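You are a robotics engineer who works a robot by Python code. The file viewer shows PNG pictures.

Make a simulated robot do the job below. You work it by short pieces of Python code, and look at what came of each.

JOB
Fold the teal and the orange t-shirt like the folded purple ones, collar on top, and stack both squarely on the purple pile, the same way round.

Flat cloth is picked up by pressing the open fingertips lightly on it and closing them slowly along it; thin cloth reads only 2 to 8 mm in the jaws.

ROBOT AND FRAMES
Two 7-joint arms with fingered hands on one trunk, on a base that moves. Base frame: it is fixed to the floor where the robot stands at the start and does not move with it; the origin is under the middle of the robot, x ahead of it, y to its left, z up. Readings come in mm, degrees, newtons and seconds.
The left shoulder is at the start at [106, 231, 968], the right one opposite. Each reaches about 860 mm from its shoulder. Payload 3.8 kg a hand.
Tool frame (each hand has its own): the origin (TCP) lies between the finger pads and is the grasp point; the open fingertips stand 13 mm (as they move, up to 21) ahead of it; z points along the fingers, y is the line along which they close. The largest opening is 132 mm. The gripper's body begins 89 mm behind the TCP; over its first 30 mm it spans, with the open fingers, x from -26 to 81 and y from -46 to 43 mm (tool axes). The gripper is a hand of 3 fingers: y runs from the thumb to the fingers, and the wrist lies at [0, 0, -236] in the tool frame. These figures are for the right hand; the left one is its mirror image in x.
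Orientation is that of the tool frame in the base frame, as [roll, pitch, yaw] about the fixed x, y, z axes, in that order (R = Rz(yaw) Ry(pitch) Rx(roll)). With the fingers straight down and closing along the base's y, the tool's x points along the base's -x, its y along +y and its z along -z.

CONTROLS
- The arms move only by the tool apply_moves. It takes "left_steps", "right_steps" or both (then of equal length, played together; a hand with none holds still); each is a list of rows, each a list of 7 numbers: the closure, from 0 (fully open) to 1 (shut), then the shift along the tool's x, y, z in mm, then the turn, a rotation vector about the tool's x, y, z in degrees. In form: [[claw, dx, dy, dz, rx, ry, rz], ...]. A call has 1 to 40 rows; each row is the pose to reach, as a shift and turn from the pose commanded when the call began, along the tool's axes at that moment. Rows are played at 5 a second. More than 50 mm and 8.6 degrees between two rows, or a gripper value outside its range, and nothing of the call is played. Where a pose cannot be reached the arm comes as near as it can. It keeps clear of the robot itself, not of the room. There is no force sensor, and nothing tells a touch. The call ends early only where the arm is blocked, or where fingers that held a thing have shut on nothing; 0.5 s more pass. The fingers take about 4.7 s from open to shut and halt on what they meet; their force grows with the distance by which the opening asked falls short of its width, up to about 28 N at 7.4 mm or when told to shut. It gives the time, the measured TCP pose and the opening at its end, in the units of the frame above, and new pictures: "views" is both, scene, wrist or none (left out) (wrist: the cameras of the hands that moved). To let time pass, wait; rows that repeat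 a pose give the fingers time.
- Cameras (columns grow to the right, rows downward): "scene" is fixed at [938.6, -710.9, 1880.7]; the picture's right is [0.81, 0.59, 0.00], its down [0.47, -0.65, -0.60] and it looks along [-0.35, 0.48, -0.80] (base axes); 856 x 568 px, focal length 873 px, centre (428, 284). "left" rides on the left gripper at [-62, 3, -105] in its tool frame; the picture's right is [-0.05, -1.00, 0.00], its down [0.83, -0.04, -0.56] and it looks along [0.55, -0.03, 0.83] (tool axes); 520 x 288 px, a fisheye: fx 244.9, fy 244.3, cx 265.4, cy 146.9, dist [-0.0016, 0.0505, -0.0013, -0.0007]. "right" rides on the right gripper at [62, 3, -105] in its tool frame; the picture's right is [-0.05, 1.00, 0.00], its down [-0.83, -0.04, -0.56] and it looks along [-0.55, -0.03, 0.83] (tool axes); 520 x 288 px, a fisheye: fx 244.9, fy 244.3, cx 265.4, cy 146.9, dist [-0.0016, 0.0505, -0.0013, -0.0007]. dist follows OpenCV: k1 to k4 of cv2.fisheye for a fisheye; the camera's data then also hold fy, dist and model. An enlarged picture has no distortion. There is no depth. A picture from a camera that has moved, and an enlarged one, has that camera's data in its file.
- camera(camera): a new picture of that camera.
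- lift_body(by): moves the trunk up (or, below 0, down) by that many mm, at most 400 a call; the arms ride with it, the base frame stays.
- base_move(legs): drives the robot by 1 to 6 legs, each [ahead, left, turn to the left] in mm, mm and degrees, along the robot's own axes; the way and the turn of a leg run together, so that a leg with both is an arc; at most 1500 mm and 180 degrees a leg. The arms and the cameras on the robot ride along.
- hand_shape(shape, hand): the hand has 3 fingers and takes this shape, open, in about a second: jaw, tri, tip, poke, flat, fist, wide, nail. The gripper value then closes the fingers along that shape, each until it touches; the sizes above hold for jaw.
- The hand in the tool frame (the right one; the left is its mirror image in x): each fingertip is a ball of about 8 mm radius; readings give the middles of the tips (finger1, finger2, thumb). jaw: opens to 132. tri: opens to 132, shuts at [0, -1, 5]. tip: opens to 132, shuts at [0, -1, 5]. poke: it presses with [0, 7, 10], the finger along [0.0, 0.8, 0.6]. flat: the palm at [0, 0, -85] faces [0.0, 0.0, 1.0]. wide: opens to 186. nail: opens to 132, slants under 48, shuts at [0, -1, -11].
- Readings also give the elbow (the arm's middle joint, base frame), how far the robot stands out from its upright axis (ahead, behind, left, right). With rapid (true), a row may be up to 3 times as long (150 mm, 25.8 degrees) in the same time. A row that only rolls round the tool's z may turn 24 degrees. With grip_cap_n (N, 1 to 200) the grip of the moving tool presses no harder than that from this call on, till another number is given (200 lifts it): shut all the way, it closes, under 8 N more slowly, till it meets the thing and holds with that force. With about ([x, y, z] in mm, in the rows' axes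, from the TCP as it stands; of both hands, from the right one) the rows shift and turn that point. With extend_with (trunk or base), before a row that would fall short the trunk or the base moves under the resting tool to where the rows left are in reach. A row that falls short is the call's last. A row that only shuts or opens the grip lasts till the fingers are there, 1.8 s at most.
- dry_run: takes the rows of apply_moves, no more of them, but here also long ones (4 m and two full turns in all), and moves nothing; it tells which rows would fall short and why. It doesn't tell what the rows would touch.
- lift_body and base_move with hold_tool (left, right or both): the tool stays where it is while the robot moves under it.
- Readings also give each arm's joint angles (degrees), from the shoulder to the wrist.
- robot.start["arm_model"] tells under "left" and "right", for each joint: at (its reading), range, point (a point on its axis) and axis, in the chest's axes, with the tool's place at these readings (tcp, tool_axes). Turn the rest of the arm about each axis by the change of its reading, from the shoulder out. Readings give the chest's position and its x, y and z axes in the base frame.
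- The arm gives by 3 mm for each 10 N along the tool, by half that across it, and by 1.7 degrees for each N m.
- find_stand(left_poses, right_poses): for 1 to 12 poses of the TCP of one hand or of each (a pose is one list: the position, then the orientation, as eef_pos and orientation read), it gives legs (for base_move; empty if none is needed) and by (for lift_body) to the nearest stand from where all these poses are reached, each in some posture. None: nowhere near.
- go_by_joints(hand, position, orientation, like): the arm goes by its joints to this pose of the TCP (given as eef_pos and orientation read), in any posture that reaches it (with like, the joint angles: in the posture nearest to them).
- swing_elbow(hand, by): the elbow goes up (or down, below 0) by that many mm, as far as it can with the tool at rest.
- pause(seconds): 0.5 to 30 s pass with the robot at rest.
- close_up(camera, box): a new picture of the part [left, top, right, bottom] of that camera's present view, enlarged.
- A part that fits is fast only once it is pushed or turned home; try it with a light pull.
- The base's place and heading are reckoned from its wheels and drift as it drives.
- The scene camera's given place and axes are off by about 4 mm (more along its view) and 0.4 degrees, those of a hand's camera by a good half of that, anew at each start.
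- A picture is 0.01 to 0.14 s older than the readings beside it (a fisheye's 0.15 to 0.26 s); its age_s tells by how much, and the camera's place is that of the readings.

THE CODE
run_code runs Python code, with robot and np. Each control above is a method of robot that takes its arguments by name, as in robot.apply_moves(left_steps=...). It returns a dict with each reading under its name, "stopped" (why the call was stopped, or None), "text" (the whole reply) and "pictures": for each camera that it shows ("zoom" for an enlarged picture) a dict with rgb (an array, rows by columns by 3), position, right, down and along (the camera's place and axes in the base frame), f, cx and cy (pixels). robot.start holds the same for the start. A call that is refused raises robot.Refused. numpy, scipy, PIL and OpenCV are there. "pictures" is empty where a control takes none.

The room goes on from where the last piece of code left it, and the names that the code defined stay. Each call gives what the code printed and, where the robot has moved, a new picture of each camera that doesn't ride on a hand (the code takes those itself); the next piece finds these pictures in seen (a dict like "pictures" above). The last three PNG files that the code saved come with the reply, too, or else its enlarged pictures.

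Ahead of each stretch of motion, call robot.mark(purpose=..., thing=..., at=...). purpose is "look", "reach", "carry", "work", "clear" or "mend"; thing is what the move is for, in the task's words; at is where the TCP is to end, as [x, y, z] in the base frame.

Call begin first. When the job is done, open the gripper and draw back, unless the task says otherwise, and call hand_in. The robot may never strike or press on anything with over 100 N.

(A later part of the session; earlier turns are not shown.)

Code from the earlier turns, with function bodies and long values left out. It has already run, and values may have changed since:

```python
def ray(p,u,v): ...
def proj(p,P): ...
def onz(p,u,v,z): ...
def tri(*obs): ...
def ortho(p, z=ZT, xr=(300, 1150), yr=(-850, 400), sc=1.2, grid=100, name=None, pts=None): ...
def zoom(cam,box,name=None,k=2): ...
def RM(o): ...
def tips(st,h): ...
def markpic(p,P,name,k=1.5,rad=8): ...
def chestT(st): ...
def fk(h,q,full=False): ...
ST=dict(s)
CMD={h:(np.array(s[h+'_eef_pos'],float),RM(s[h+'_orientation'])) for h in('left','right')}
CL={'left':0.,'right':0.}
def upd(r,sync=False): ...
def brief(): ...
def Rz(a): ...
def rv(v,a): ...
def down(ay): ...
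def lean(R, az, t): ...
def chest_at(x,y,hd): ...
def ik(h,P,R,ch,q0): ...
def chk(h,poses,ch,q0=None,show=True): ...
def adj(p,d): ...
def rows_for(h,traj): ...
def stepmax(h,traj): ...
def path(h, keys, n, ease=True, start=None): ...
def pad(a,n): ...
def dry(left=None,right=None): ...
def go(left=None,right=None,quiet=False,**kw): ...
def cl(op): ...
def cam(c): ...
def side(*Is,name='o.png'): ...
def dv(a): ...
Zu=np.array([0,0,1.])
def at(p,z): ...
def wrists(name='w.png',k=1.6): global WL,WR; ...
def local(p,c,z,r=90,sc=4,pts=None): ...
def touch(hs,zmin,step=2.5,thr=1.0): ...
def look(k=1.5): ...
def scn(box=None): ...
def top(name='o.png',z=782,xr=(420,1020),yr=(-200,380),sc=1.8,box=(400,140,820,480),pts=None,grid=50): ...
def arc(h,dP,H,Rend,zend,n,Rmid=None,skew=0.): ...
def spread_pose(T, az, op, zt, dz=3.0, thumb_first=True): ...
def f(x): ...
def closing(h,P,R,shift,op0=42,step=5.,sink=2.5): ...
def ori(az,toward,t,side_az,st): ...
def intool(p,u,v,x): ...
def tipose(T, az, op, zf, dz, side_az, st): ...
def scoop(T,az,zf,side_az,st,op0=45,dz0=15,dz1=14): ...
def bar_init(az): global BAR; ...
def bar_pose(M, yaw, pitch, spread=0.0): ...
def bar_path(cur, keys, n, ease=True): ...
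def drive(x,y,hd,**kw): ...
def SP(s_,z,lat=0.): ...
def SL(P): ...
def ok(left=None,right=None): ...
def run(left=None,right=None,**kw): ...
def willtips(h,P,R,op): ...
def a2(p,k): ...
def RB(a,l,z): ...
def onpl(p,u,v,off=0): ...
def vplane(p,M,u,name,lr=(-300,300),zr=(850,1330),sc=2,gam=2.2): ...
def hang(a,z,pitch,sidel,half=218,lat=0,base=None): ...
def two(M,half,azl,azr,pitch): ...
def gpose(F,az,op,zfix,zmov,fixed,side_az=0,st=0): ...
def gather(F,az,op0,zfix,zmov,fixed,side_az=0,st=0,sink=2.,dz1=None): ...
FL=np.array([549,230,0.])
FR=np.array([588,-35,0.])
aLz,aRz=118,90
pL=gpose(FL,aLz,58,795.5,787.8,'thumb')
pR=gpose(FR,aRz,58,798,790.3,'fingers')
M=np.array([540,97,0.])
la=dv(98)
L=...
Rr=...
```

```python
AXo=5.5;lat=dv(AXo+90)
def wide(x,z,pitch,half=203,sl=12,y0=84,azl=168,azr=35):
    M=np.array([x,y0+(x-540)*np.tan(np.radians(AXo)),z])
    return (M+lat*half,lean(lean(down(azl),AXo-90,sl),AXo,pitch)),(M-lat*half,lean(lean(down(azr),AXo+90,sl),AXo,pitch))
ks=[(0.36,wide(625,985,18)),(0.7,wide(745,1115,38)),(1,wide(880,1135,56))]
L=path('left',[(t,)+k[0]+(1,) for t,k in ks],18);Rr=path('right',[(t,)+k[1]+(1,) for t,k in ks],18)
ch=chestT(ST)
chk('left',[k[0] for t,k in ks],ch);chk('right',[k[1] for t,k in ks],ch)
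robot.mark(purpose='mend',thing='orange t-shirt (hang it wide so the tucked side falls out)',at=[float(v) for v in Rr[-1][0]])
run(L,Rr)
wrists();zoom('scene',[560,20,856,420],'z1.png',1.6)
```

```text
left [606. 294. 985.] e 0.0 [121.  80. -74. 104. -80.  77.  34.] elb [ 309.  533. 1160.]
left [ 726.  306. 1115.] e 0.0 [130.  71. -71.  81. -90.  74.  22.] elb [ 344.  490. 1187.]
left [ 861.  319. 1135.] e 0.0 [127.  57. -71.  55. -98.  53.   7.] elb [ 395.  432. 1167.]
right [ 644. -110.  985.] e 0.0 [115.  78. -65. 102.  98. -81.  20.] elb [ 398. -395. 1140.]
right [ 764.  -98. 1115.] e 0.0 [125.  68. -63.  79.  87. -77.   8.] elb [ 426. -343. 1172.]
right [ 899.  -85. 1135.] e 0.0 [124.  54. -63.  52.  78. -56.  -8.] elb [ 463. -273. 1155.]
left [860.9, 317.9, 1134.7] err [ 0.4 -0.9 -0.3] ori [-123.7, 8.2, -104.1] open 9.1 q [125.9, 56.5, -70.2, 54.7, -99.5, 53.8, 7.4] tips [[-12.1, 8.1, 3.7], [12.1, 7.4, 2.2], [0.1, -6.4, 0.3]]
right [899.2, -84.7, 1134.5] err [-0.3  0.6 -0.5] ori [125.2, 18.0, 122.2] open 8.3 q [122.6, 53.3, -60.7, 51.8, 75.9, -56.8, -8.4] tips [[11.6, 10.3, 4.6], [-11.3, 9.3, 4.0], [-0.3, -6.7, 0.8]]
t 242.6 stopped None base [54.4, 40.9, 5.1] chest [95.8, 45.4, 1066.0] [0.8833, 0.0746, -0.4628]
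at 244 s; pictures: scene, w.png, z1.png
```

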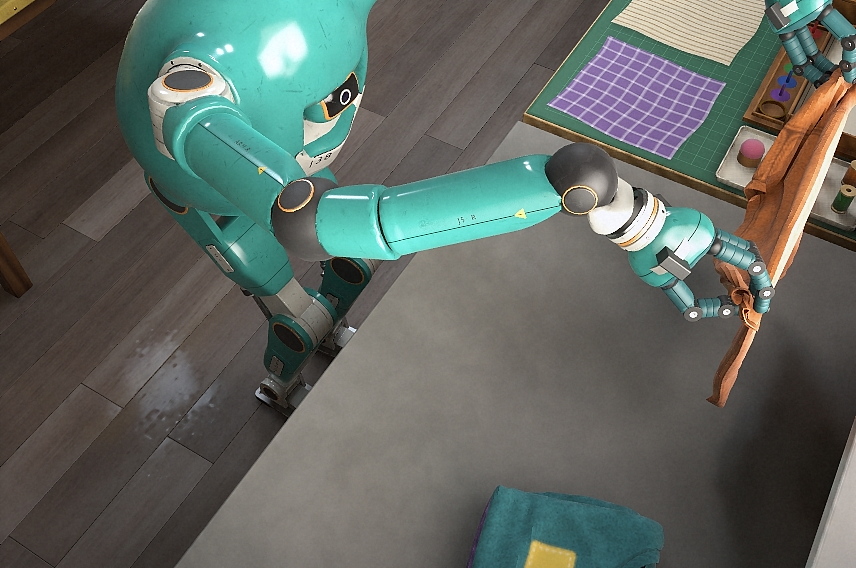

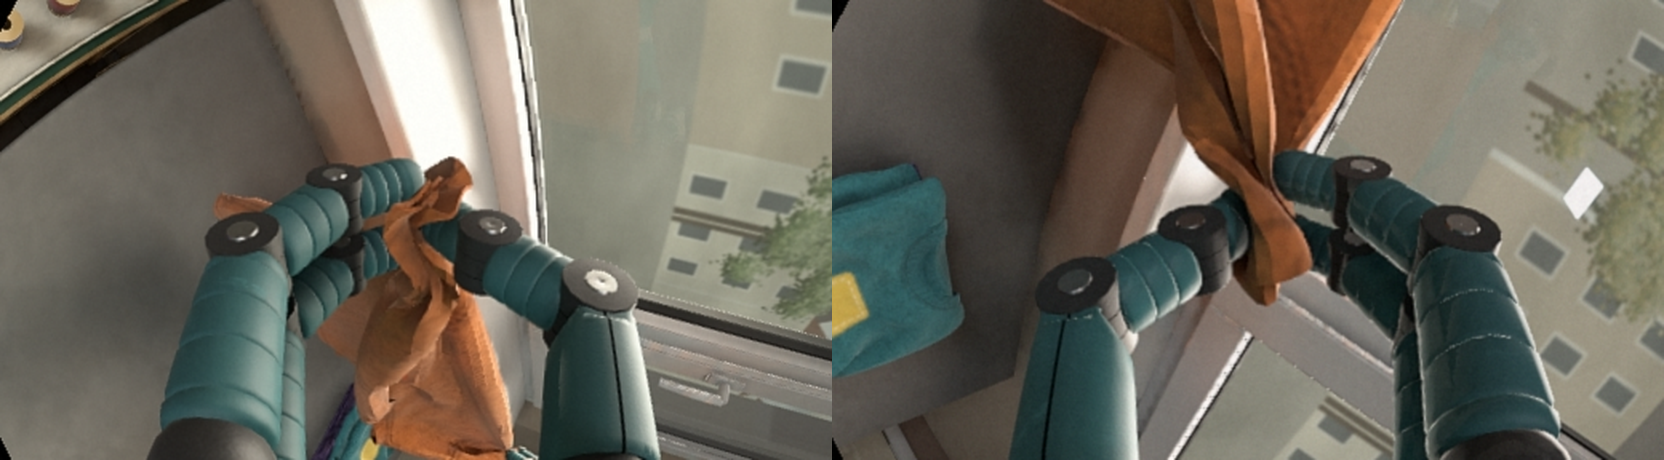

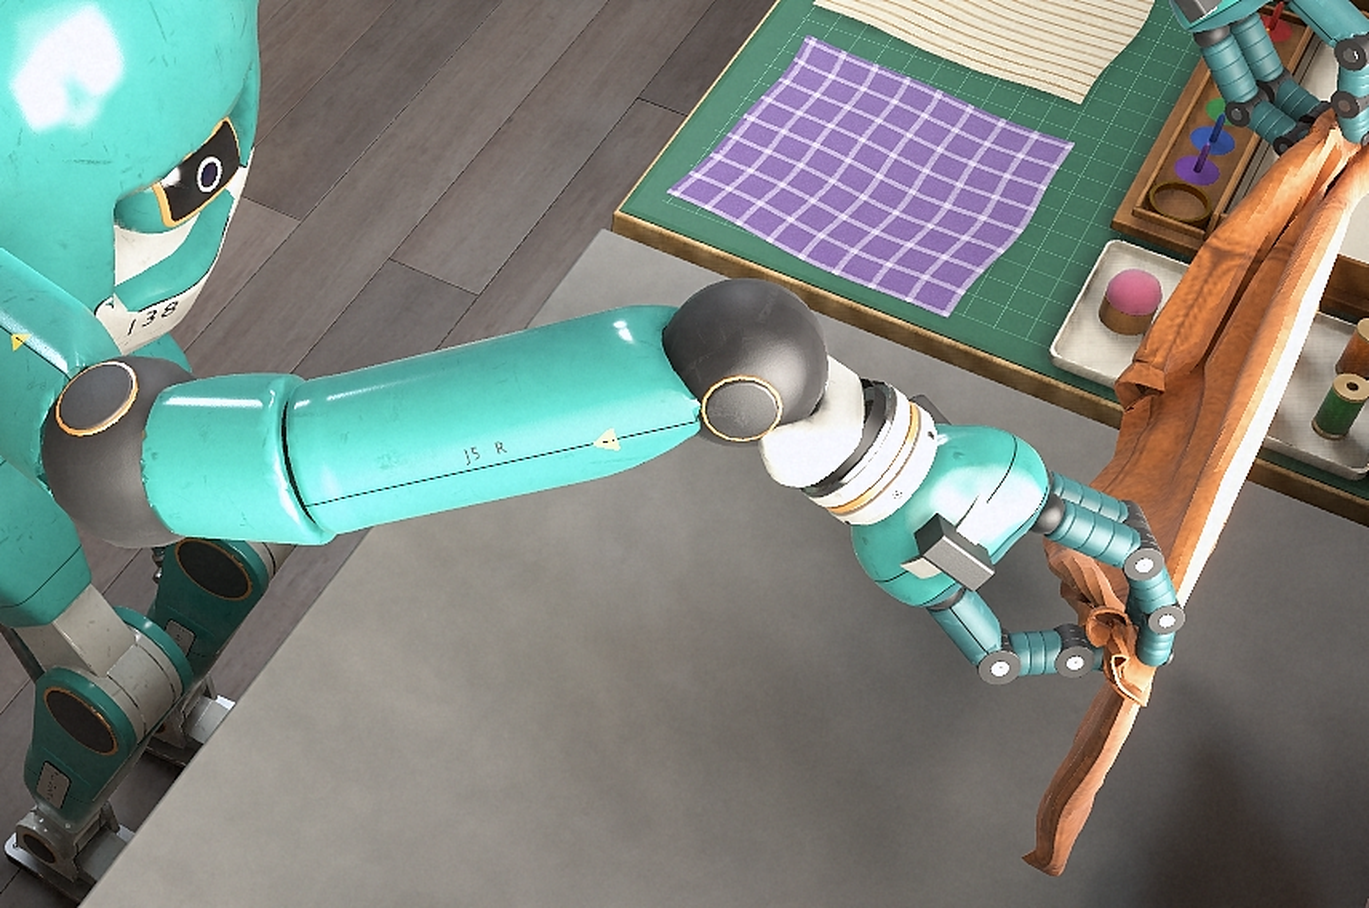

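```python
zl=zoom('left',[115,105,265,255],'z1.png',2)
pts=[(218,200),(322,345)]
for u,v in pts:
    for z in (830,850,870): print(u,v,z,onz(WL,u/1.6,v/1.6,z).round())
print([onz(scn(),u,v,z).round() for u,v in[(708,399),(722,407)] for z in(830,850)])
```

```text
218 200 830 [906. 227. 830.]
218 200 850 [900. 236. 850.]
218 200 870 [893. 245. 870.]
322 345 830 [917. -48. 830.]
322 345 850 [910. -24. 850.]
322 345 870 [903.  -0. 870.]
[array([897., -10., 830.]), array([898., -23., 850.]), array([918., -10., 830.]), array([918., -23., 850.])]
at 245 s; pictures: z1.png
```

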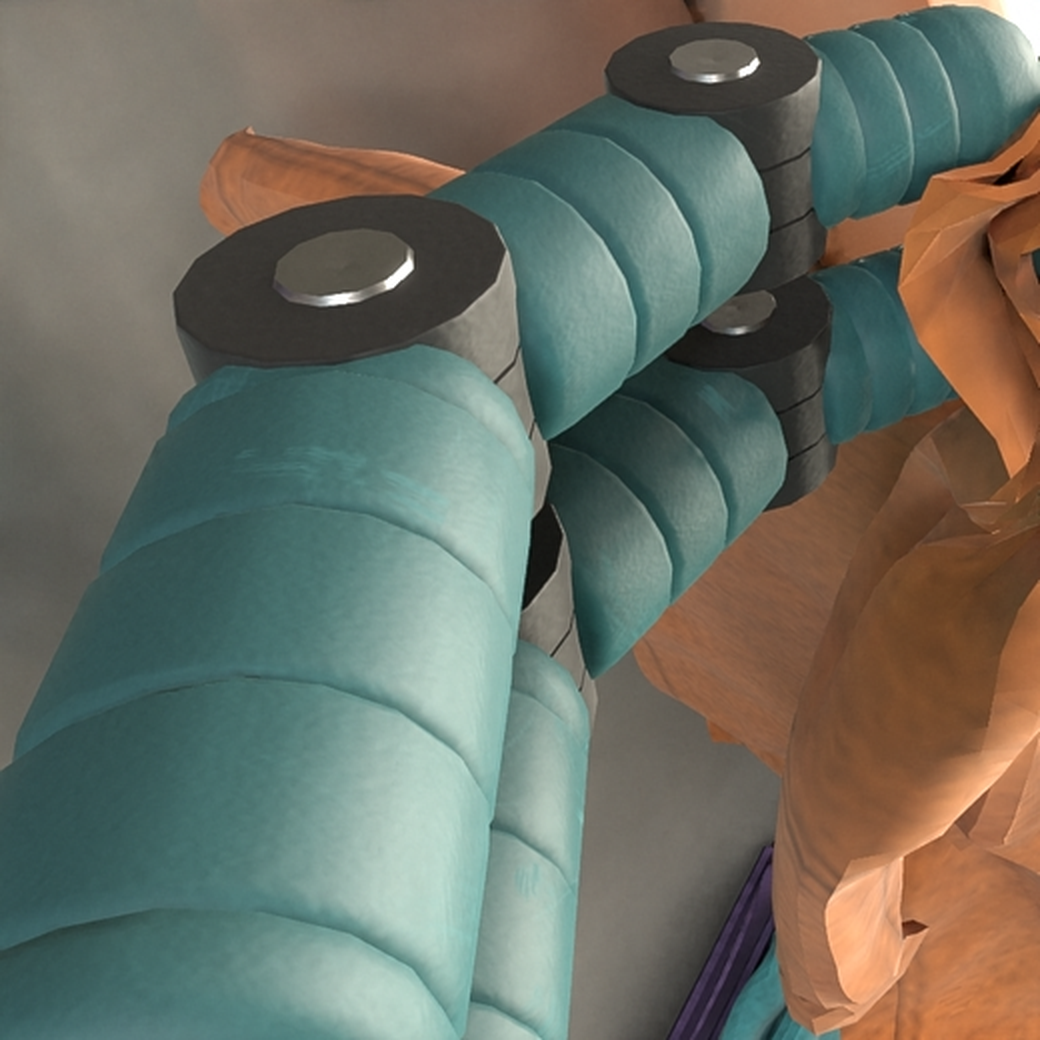

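```python
ks=[(0.2,wide(858,1075,52)),(0.38,wide(800,1008,42)),(0.66,wide(675,910,24)),(0.86,wide(598,848,8)),(1,wide(580,812,2,sl=8))]
L=path('left',[(t,)+k[0]+(1,) for t,k in ks],20);Rr=path('right',[(t,)+k[1]+(1,) for t,k in ks],20)
robot.mark(purpose='work',thing='orange t-shirt (lay it out face down)',at=[float(v) for v in Rr[-1][0]])
run(L,Rr)
wrists();p=top(xr=(360,960),yr=(-220,400),sc=1.7);zoom('scene',[440,130,780,430],'z1.png',1.6)
```

```text
left [560.3, 289.7, 811.9] err [-0.2 -0.2 -0.1] ori [-175.4, -6.9, -102.7] open 8.8 q [107.1, 73.7, -81.7, 104.2, -83.2, 71.3, 36.4] tips [[-12.1, 8.1, 3.7], [11.5, 8.3, 3.2], [0.1, -6.4, 0.3]]
right [599.7, -114.1, 811.6] err [ 0.2  0.1 -0.4] ori [174.2, -6.0, 125.4] open 8.0 q [99.5, 71.4, -70.8, 102.4, 93.6, -77.0, 23.2] tips [[12.4, 9.0, 3.6], [-11.3, 9.3, 4.0], [-0.3, -6.7, 0.8]]
t 249.2 stopped None base [54.3, 40.9, 5.1] chest [95.8, 45.5, 1065.2] [0.8829, 0.0745, -0.4637]
at 249 s; pictures: scene, w.png, o.png, z1.png
```

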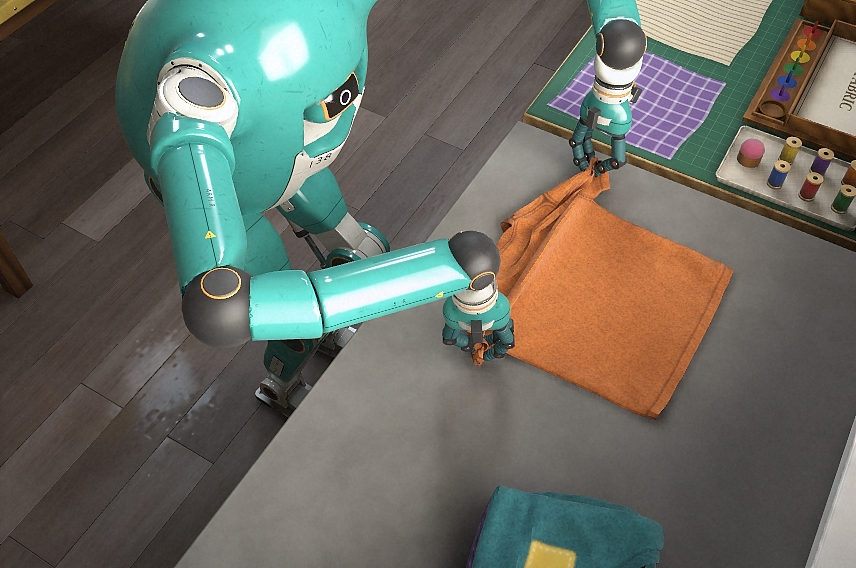

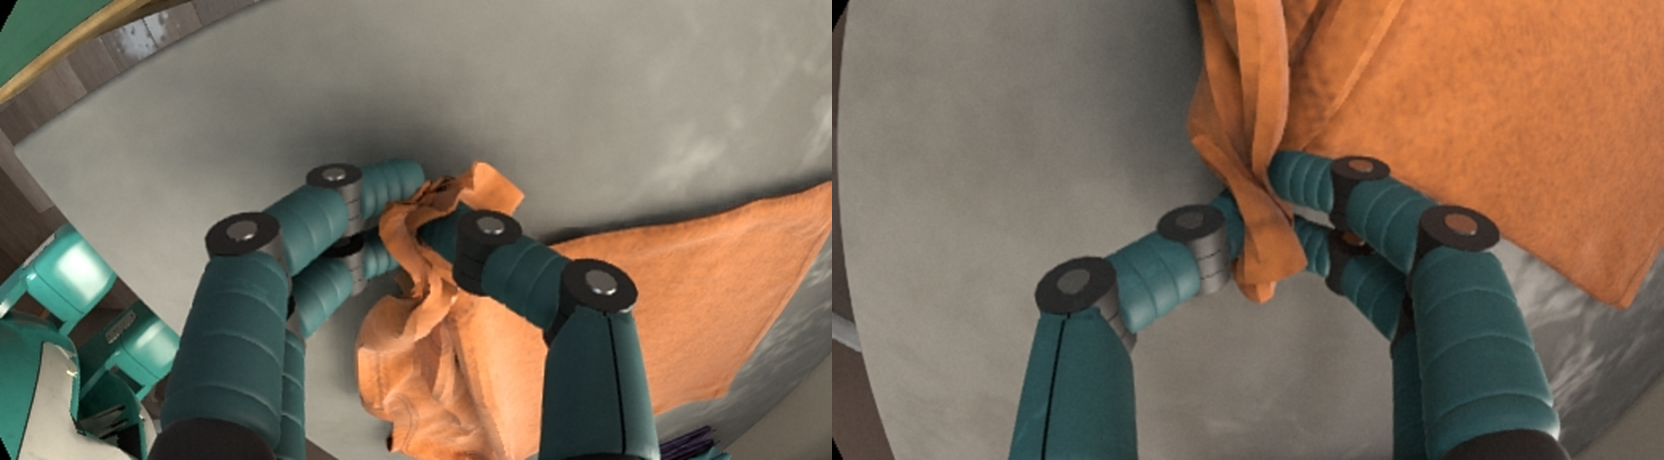

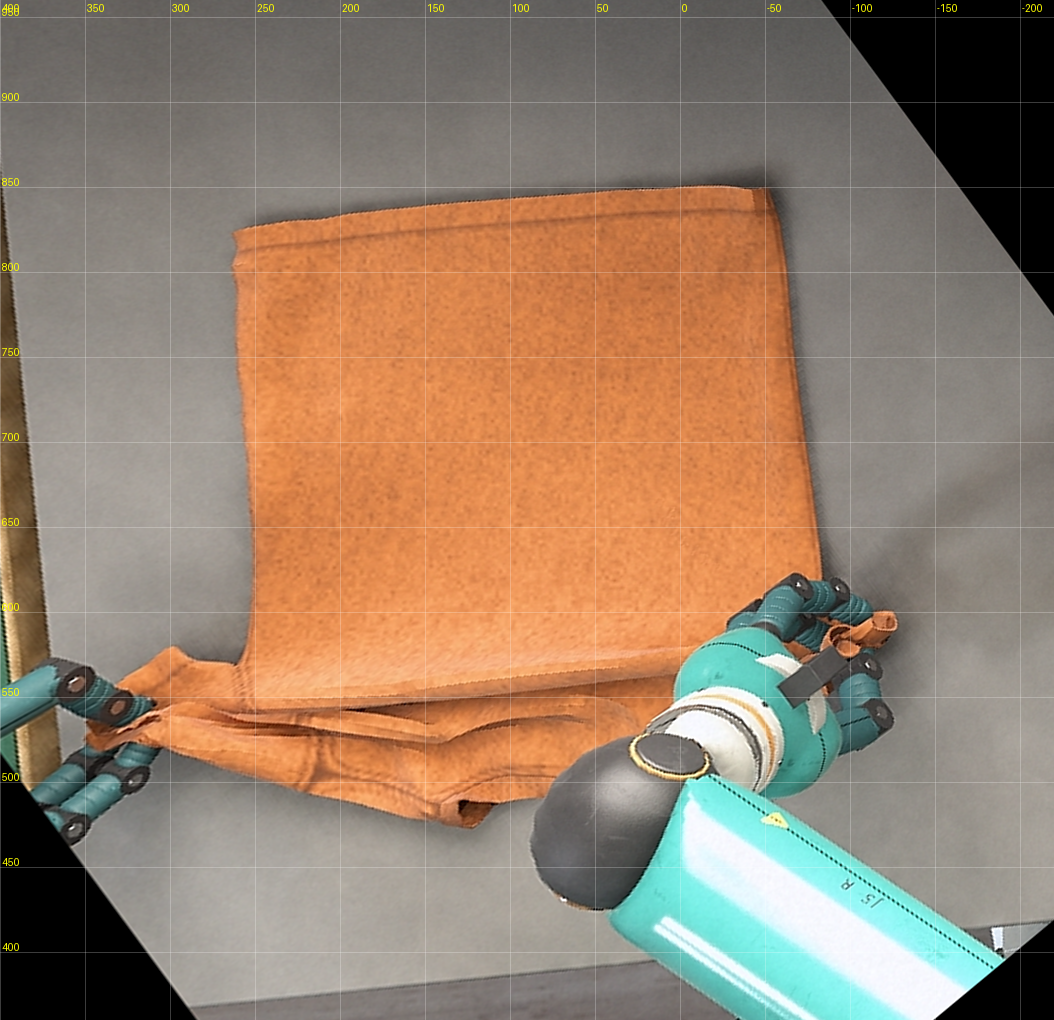

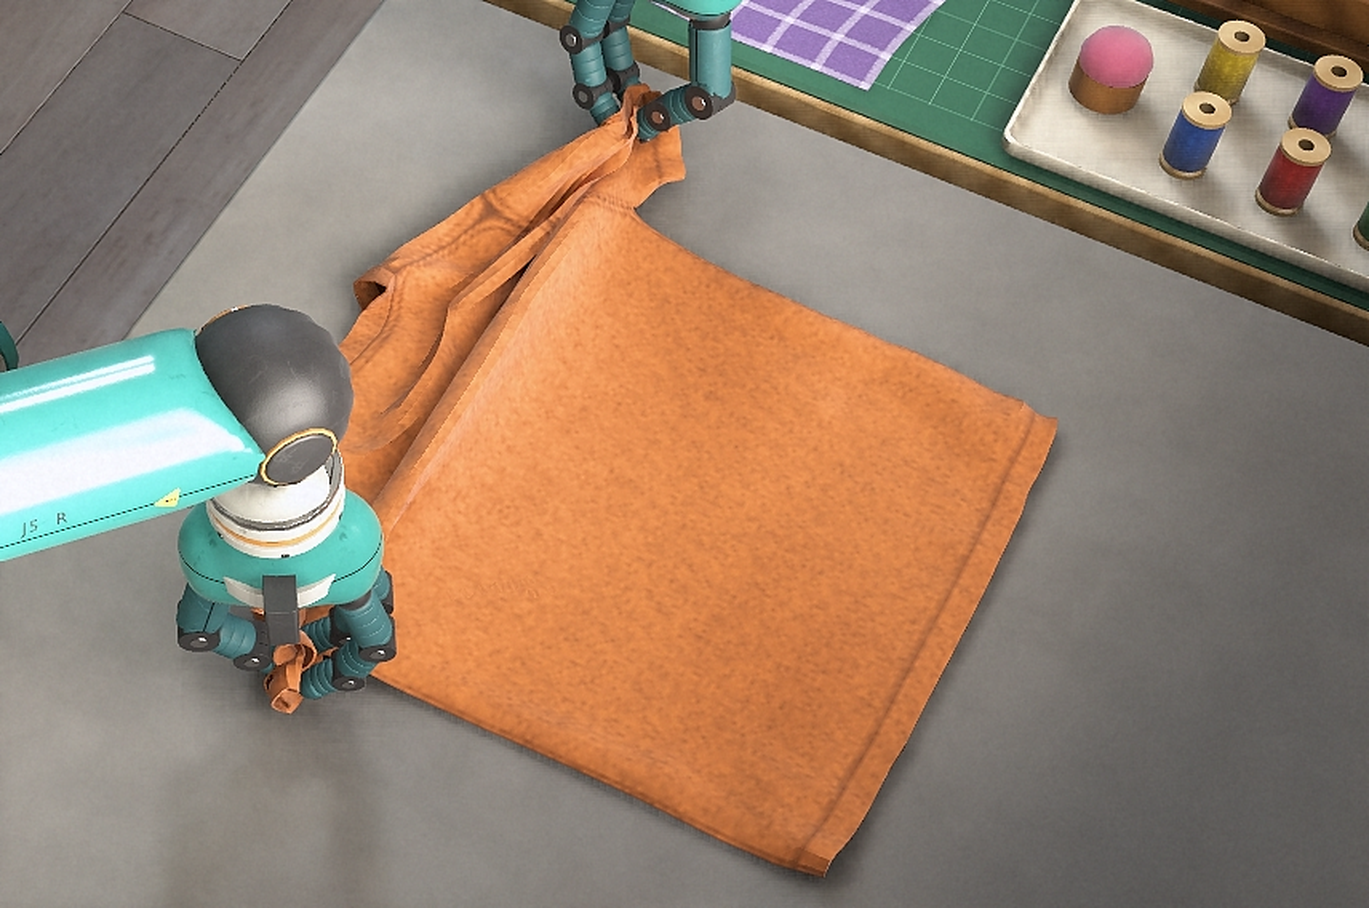

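```python
e=wide(576,802,0,sl=4)
run(path('left',[(1,)+e[0]+(1,)],2),path('right',[(1,e[1][0]+[0,0,3],e[1][1],1)],2),quiet=True)
CL['left']=CL['right']=cl(9)
PL,PR=CMD['left'][0].copy(),CMD['right'][0].copy();RL,RR=CMD['left'][1],CMD['right'][1]
robot.mark(purpose='clear',thing='orange t-shirt (cuffs)',at=[570,-70,868])
L=path('left',[(0.42,PL+[-8,2,1],RL,cl(34)),(0.72,PL+[-14,0,38],lean(down(172),-85,2),cl(44)),(1,PL+[-20,-40,66],down(180),cl(46))],12,ease=False)
Rr=path('right',[(0.42,PR+[-8,-4,1],RR,cl(34)),(0.72,PR+[-14,-2,38],lean(down(28),95,2),cl(44)),(1,PR+[-26,40,64],down(12),cl(46))],12,ease=False)
run(L,Rr)
wrists();p=top(xr=(360,960),yr=(-220,400),sc=1.7);zoom('scene',[420,130,700,410],'z1.png',1.6)
```

```text
left [536.7, 249.6, 868.3] err [0.2 0.1 0.3] ori [180.0, 0.1, -89.9] open 43.3 q [117.3, 67.6, -82.5, 107.1, -80.7, 83.8, 60.1] tips [[-12.1, 29.4, 7.0], [12.1, 29.8, 5.3], [0.3, -31.1, 4.9]]
right [569.3, -74.9, 868.4] err [-0.2 -0.3 -0.6] ori [179.9, 0.1, 101.8] open 43.3 q [109.7, 64.9, -71.6, 105.5, 95.4, -90.2, 58.7] tips [[12.1, 29.2, 5.5], [-12.2, 29.5, 4.7], [0.1, -31.0, 3.6]]
t 252.8 stopped None base [54.3, 40.9, 5.1] chest [95.7, 45.5, 1066.1] [0.8833, 0.0745, -0.4628]
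at 253 s; pictures: scene, w.png, o.png, z1.png
```

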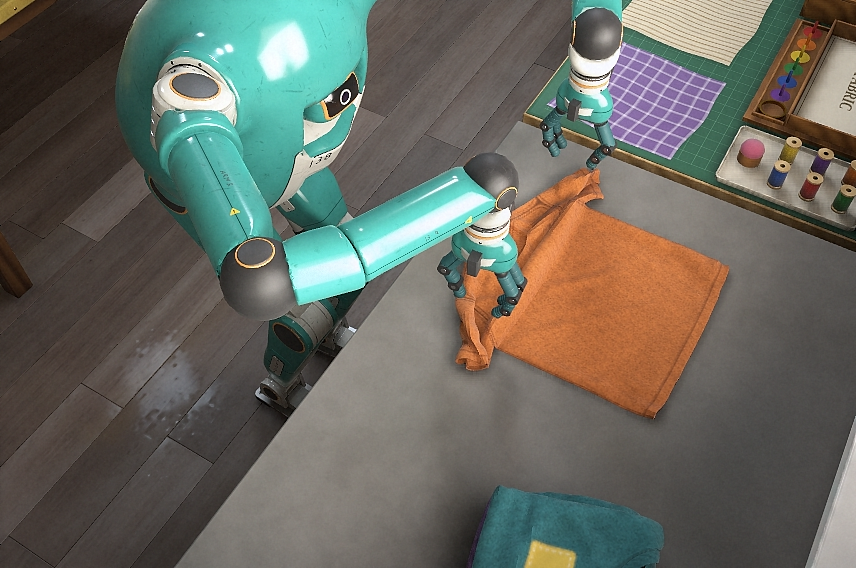

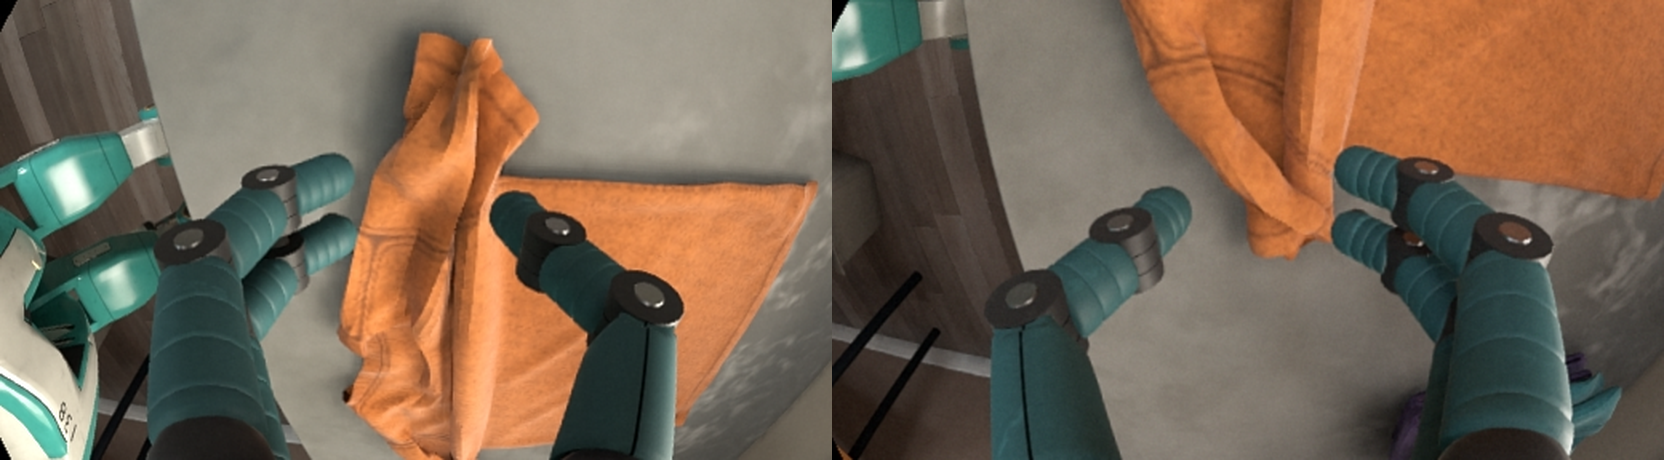

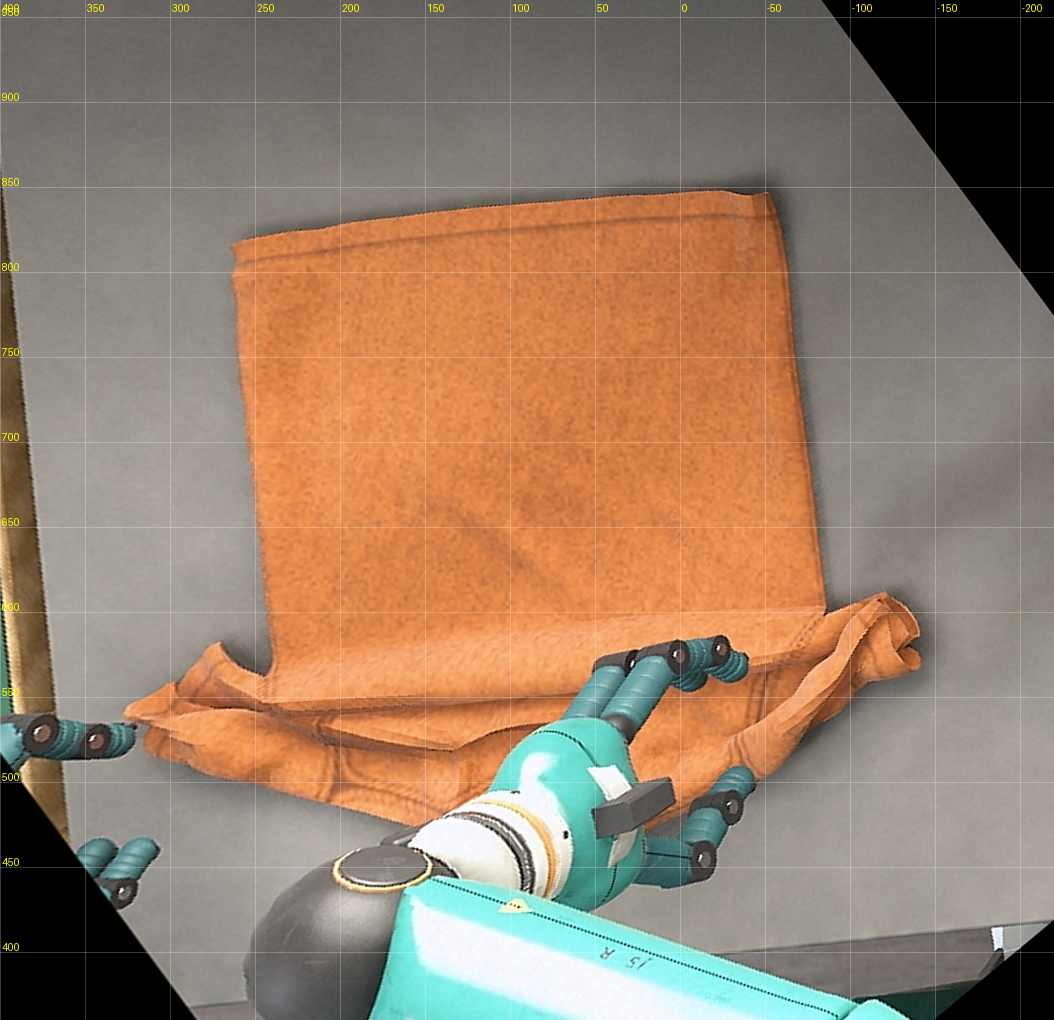

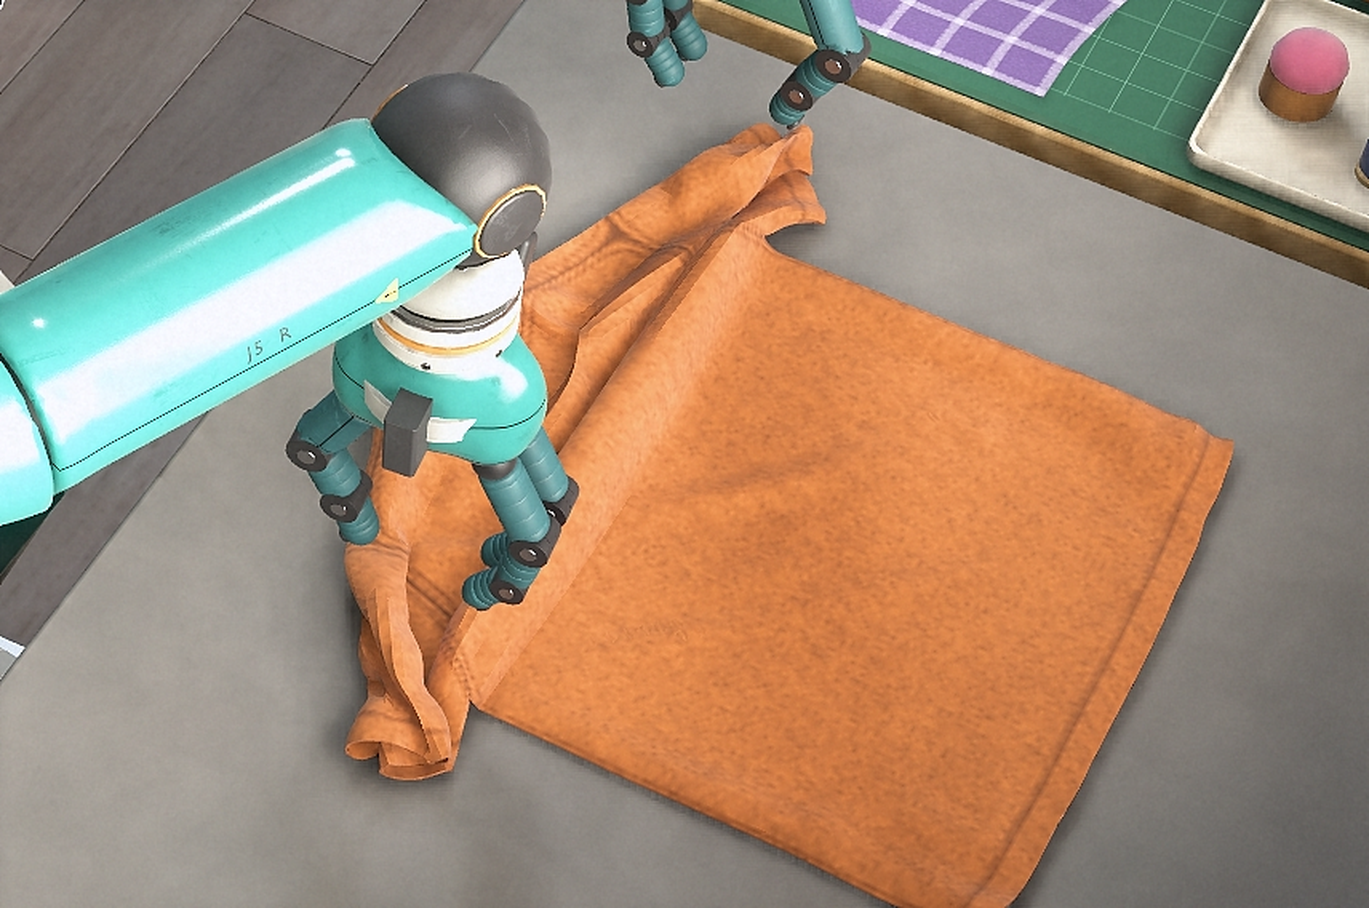

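```python
TLp=np.array([582,180,0.]);FRp=np.array([602,-2,0.]);aLz,aRz=183.5,7.5
opL=np.linspace(58,129,16);opR=np.linspace(78,129,16)
sL=[gpose(TLp,aLz,o,790.8,795.5-4*min(1,i/8),'thumb') for i,o in enumerate(opL)]
sR=[gpose(FRp,aRz,o,795.5,798.5-2.5*min(1,i/8),'fingers') for i,o in enumerate(opR)]
L=path('left',[(0.68,sL[0][0]+[0,6,42],sL[0][1],sL[0][2]),(1,)+sL[0]],10);Rr=path('right',[(0.68,sR[0][0]+[0,-6,42],sR[0][1],sR[0][2]),(1,)+sR[0]],10)
robot.mark(purpose='mend',thing='orange t-shirt (stretch out the pleats of the upper back)',at=[float(v) for v in sR[-1][0]])
run(L,Rr)
print(tips(ST,'left').round(1),tips(ST,'right').round(1));wrists()
```

```text
left [545.2, 178.0, 797.7] err [0.1 0.3 0.1] ori [175.7, -0.1, -86.5] open 57.5 q [113.5, 52.6, -85.9, 97.4, -82.7, 79.9, 67.2] tips [[-12.4, 36.8, 5.0], [11.5, 37.1, 5.0], [-0.3, -37.7, 4.7]]
right [555.4, -7.8, 801.7] err [0.3 0.4 0.2] ori [-178.7, -0.2, 97.5] open 77.6 q [107.0, 52.9, -76.3, 101.8, 89.9, -85.2, 70.0] tips [[11.4, 46.3, 4.7], [-12.1, 46.5, 4.3], [-0.2, -48.0, 4.5]]
t 255.2 stopped None base [54.3, 40.9, 5.1] chest [95.7, 45.4, 1065.8] [0.8831, 0.0746, -0.4632]
[[507.4 188.1 795.5]
 [508.6 164.2 795.5]
 [582.4 180.6 790.2]] [[599.7   9.6 796. ]
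 [603.  -13.7 796.3]
 [507.7 -14.3 798.3]]
at 255 s; pictures: scene, w.png
```

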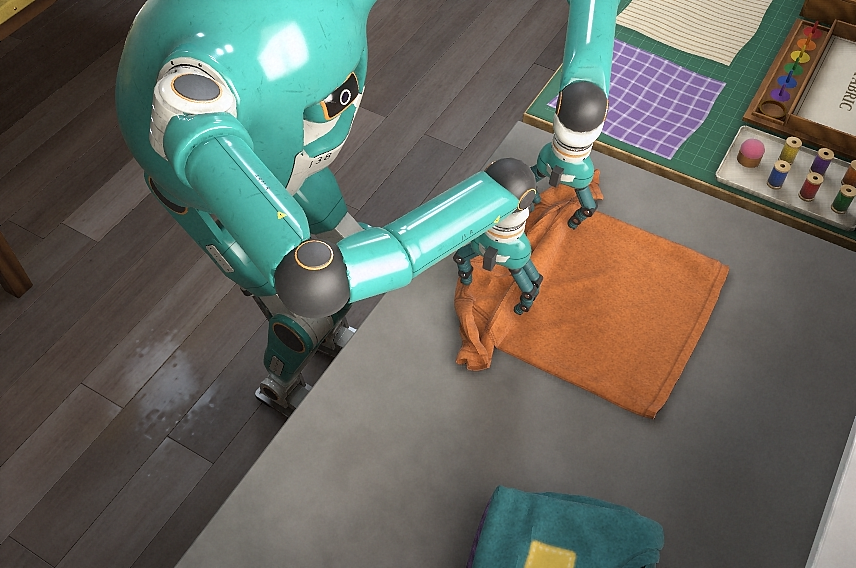

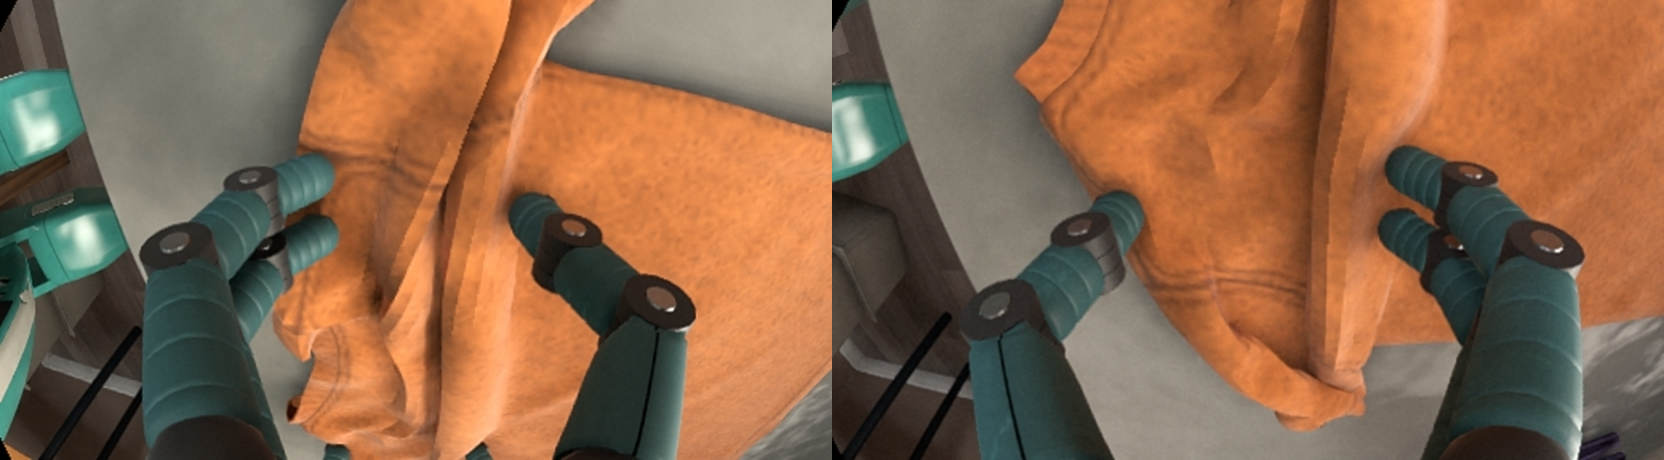

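```python
opL=np.linspace(48,129,17);opR=np.linspace(68,129,17)
sL=[gpose(TLp,aLz,o,789,792-2.5*min(1,i/8),'thumb') for i,o in enumerate(opL)]
sR=[gpose(FRp,aRz,o,794,794.5-0.5*min(1,i/8),'fingers') for i,o in enumerate(opR)]
L=[gpose(TLp,aLz,53,791,801,'thumb'),gpose(TLp,aLz,48,790,800,'thumb'),sL[0]]+sL
Rr=[gpose(FRp,aRz,73,796,805,'fingers'),gpose(FRp,aRz,68,795,803,'fingers'),sR[0]]+sR
run(L,Rr)
print(tips(ST,'left').round(1),tips(ST,'right').round(1));wrists();zoom('scene',[400,130,700,410],'z1.png',1.6)
```

```text
STOPPED clock: 256.3
left_eef_pos: [549.6, 178.3, 795.8]
left_orientation: [176.5, 0.2, -86.5]
left_opening: 45.6
left_shape: jaw
left_fingertips: [[-12.3, 31.0, 5.0], [11.6, 30.6, 5.1], [-0.3, -30.8, 3.5]]
left_joint angles: [113.4, 52.3, -86.0, 96.8, -83.6, 79.6, 67.1]
left_elbow: [410.8, 428.1, 1091.0]
right_eef_pos: [559.4, -6.9, 798.9]
right_orientation: [179.8, -0.2, 97.4]
right_opening: 44.2
right_shape: jaw
right_fingertips: [[12.8, 30.1, 4.6], [-12.6, 29.2, 5.2], [0.1, -29.7, 2.1]]
right_joint angles: [106.7, 52.8, -76.3, 102.1, 88.1, -84.4, 70.4]
right_elbow: [468.0, -291.0, 1063.0]
left joints allow a turn about the tool's z of: [240.0, -100.0]
right joints allow a turn about the tool's z of: [100.0, -240.0]
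trunk travel left (down, up): [-367.0, 115.0]
robot x, y, heading: [54.3, 40.9, 5.1]
stands out: [580.0, 280.0, 420.0, 430.0]
chest position: [95.0, 45.4, 1065.8]
chest axes: [[0.8833, 0.0747, -0.4628], [-0.0842, 0.9965, 0.0002], [0.4611, 0.0388, 0.8865]]
stopped in row 4 (left hand): the held thing left the tool; the commanded pose is now the measured one
left [549.6, 178.3, 795.8] err [40.3  2.7  2.1] ori [176.5, 0.2, -86.5] open 45.6 q [113.4, 52.3, -86.0, 96.8, -83.6, 79.6, 67.1] tips [[-12.3, 31.0, 5.0], [11.6, 30.6, 5.1], [-0.3, -30.8, 3.5]]
right [559.4, -6.9, 798.9] err [29.7  4.6  0.4] ori [179.8, -0.2, 97.4] open 44.2 q [106.7, 52.8, -76.3, 102.1, 88.1, -84.4, 70.4] tips [[12.8, 30.1, 4.6], [-12.6, 29.2, 5.2], [0.1, -29.7, 2.1]]
t 256.3 stopped stopped in row 4 (left hand): the held thing left the tool; the commanded pose is now the measured one base [54.3, 40.9, 5.1] chest [95.0, 45.4, 1065.8] [0.8833, 0.0747, -0.4628]
[[517.7 188.7 792.7]
 [519.5 164.8 792.5]
 [580.1 180.5 790.4]] [[587.6   9.7 794.4]
 [590.  -15.6 793.8]
 [529.9 -10.6 796.7]]
at 257 s; pictures: scene, w.png, z1.png
```

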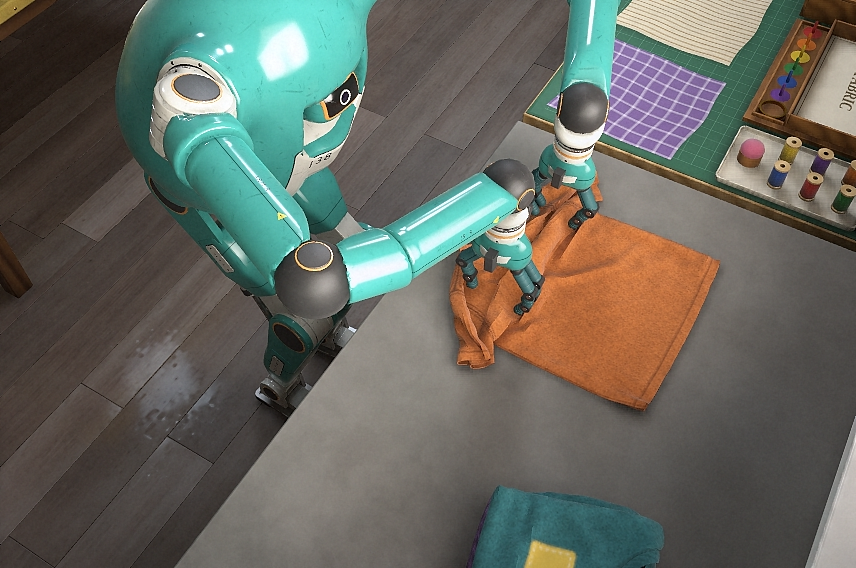

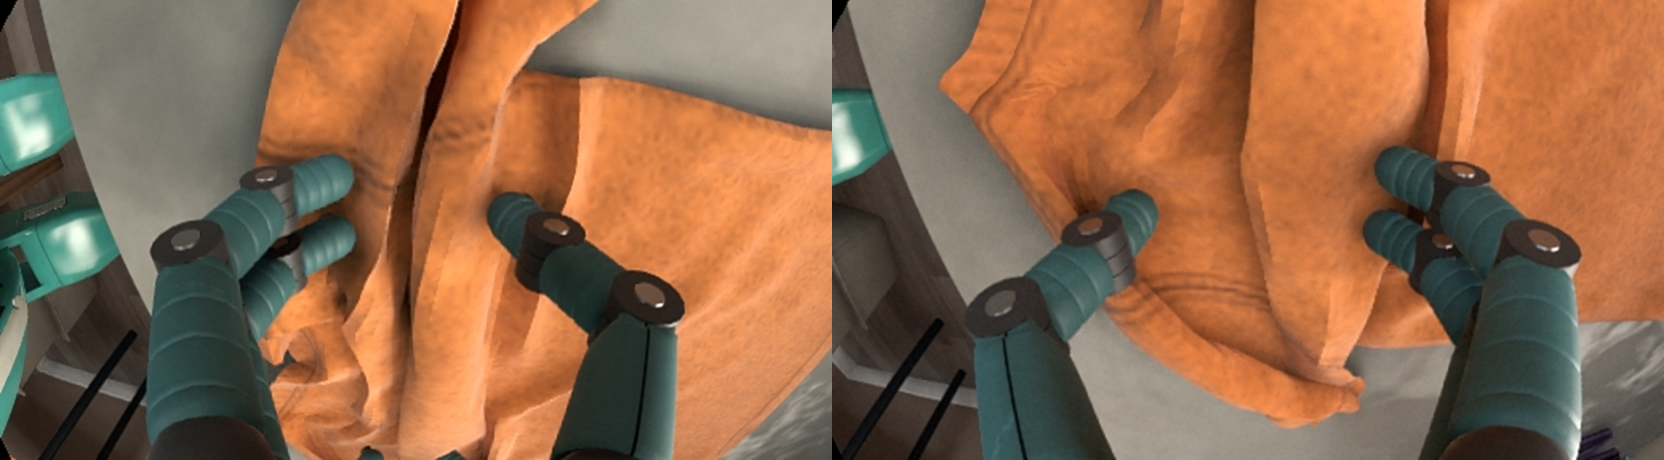

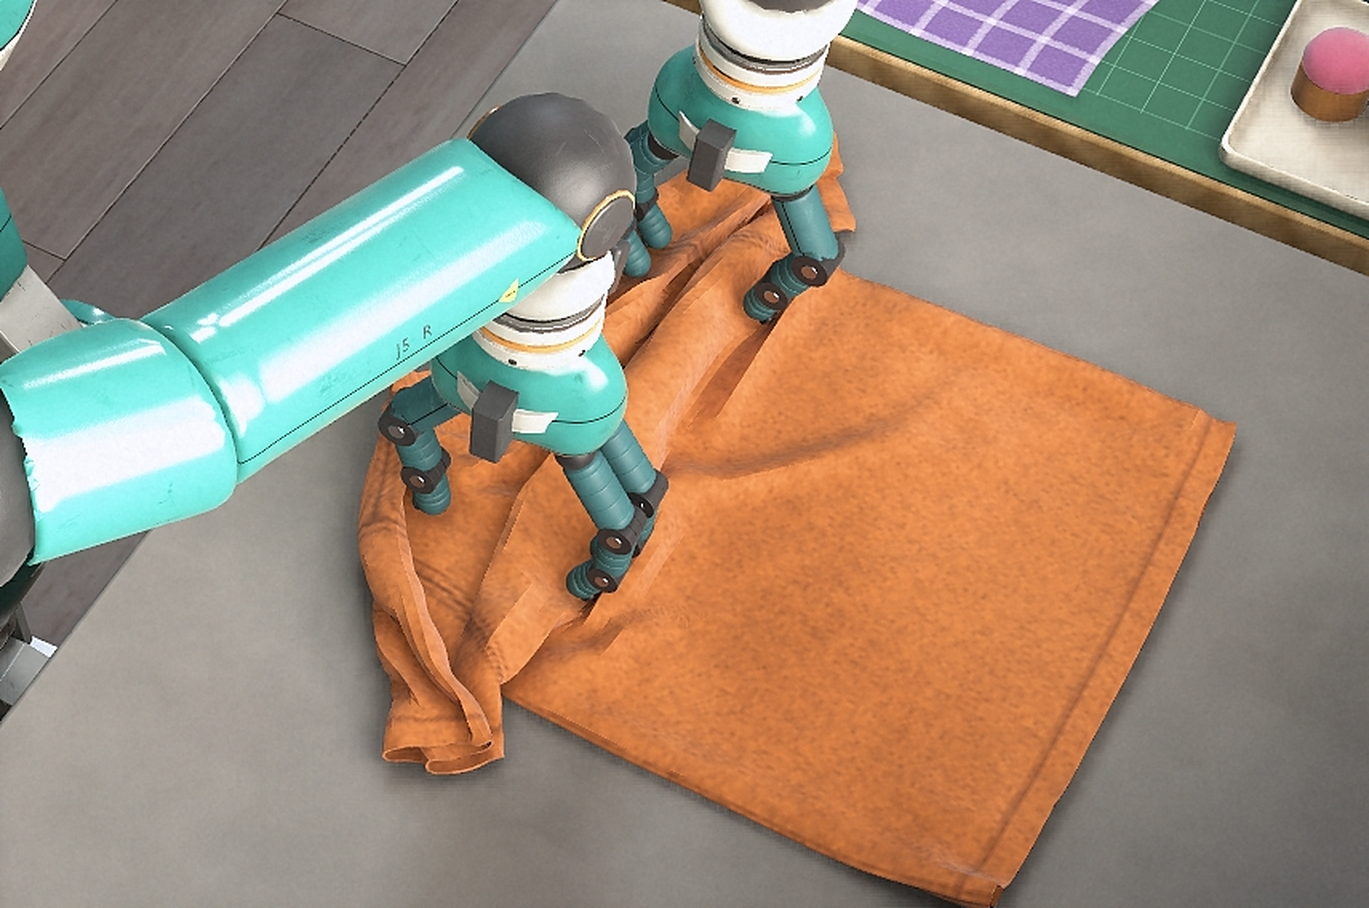

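```python
upd(robot.camera(camera='scene'),True);CL['left']=cl(45.6);CL['right']=cl(44.2)
n=18
sL=[gpose(np.array([580,180.5,0])+dv(5.5)*10*min(1,(i+1)/8),aLz,o,789,791.5-2.*min(1,i/8),'thumb') for i,o in enumerate(np.linspace(50,130,n))]
sR=[gpose(np.array([589,-3,0])+dv(5.5)*16*min(1,(i+1)/8),aRz,o,793,793.8,'fingers') for i,o in enumerate(np.linspace(49,130,n))]
run(sL,sR)
print(tips(ST,'left').round(1),tips(ST,'right').round(1));wrists();zoom('scene',[400,130,700,410],'z1.png',1.6)
```

```text
left [517.7, 177.1, 794.2] err [1.  0.1 0.5] ori [179.4, 0.0, -86.5] open 129.8 q [113.2, 55.6, -86.3, 107.9, -88.0, 77.5, 75.4] tips [[-12.0, 71.9, 4.9], [12.1, 73.5, 5.1], [0.4, -73.7, 4.1]]
right [532.5, -10.9, 797.9] err [0.4 0.1 0. ] ori [179.9, -0.2, 97.4] open 130.2 q [105.9, 54.7, -76.0, 108.7, 87.5, -84.5, 75.1] tips [[12.7, 72.9, 5.1], [-12.4, 72.8, 4.9], [-0.2, -71.9, 5.3]]
t 260.9 stopped None base [54.3, 40.9, 5.1] chest [96.0, 45.4, 1065.7] [0.8831, 0.0746, -0.4633]
[[445.2 184.7 790.1]
 [445.  160.5 789.9]
 [591.2 181.2 789.3]] [[603.2  11.1 793. ]
 [606.3 -13.8 793.1]
 [461.2 -20.3 792.5]]
at 261 s; pictures: scene, w.png, z1.png
```

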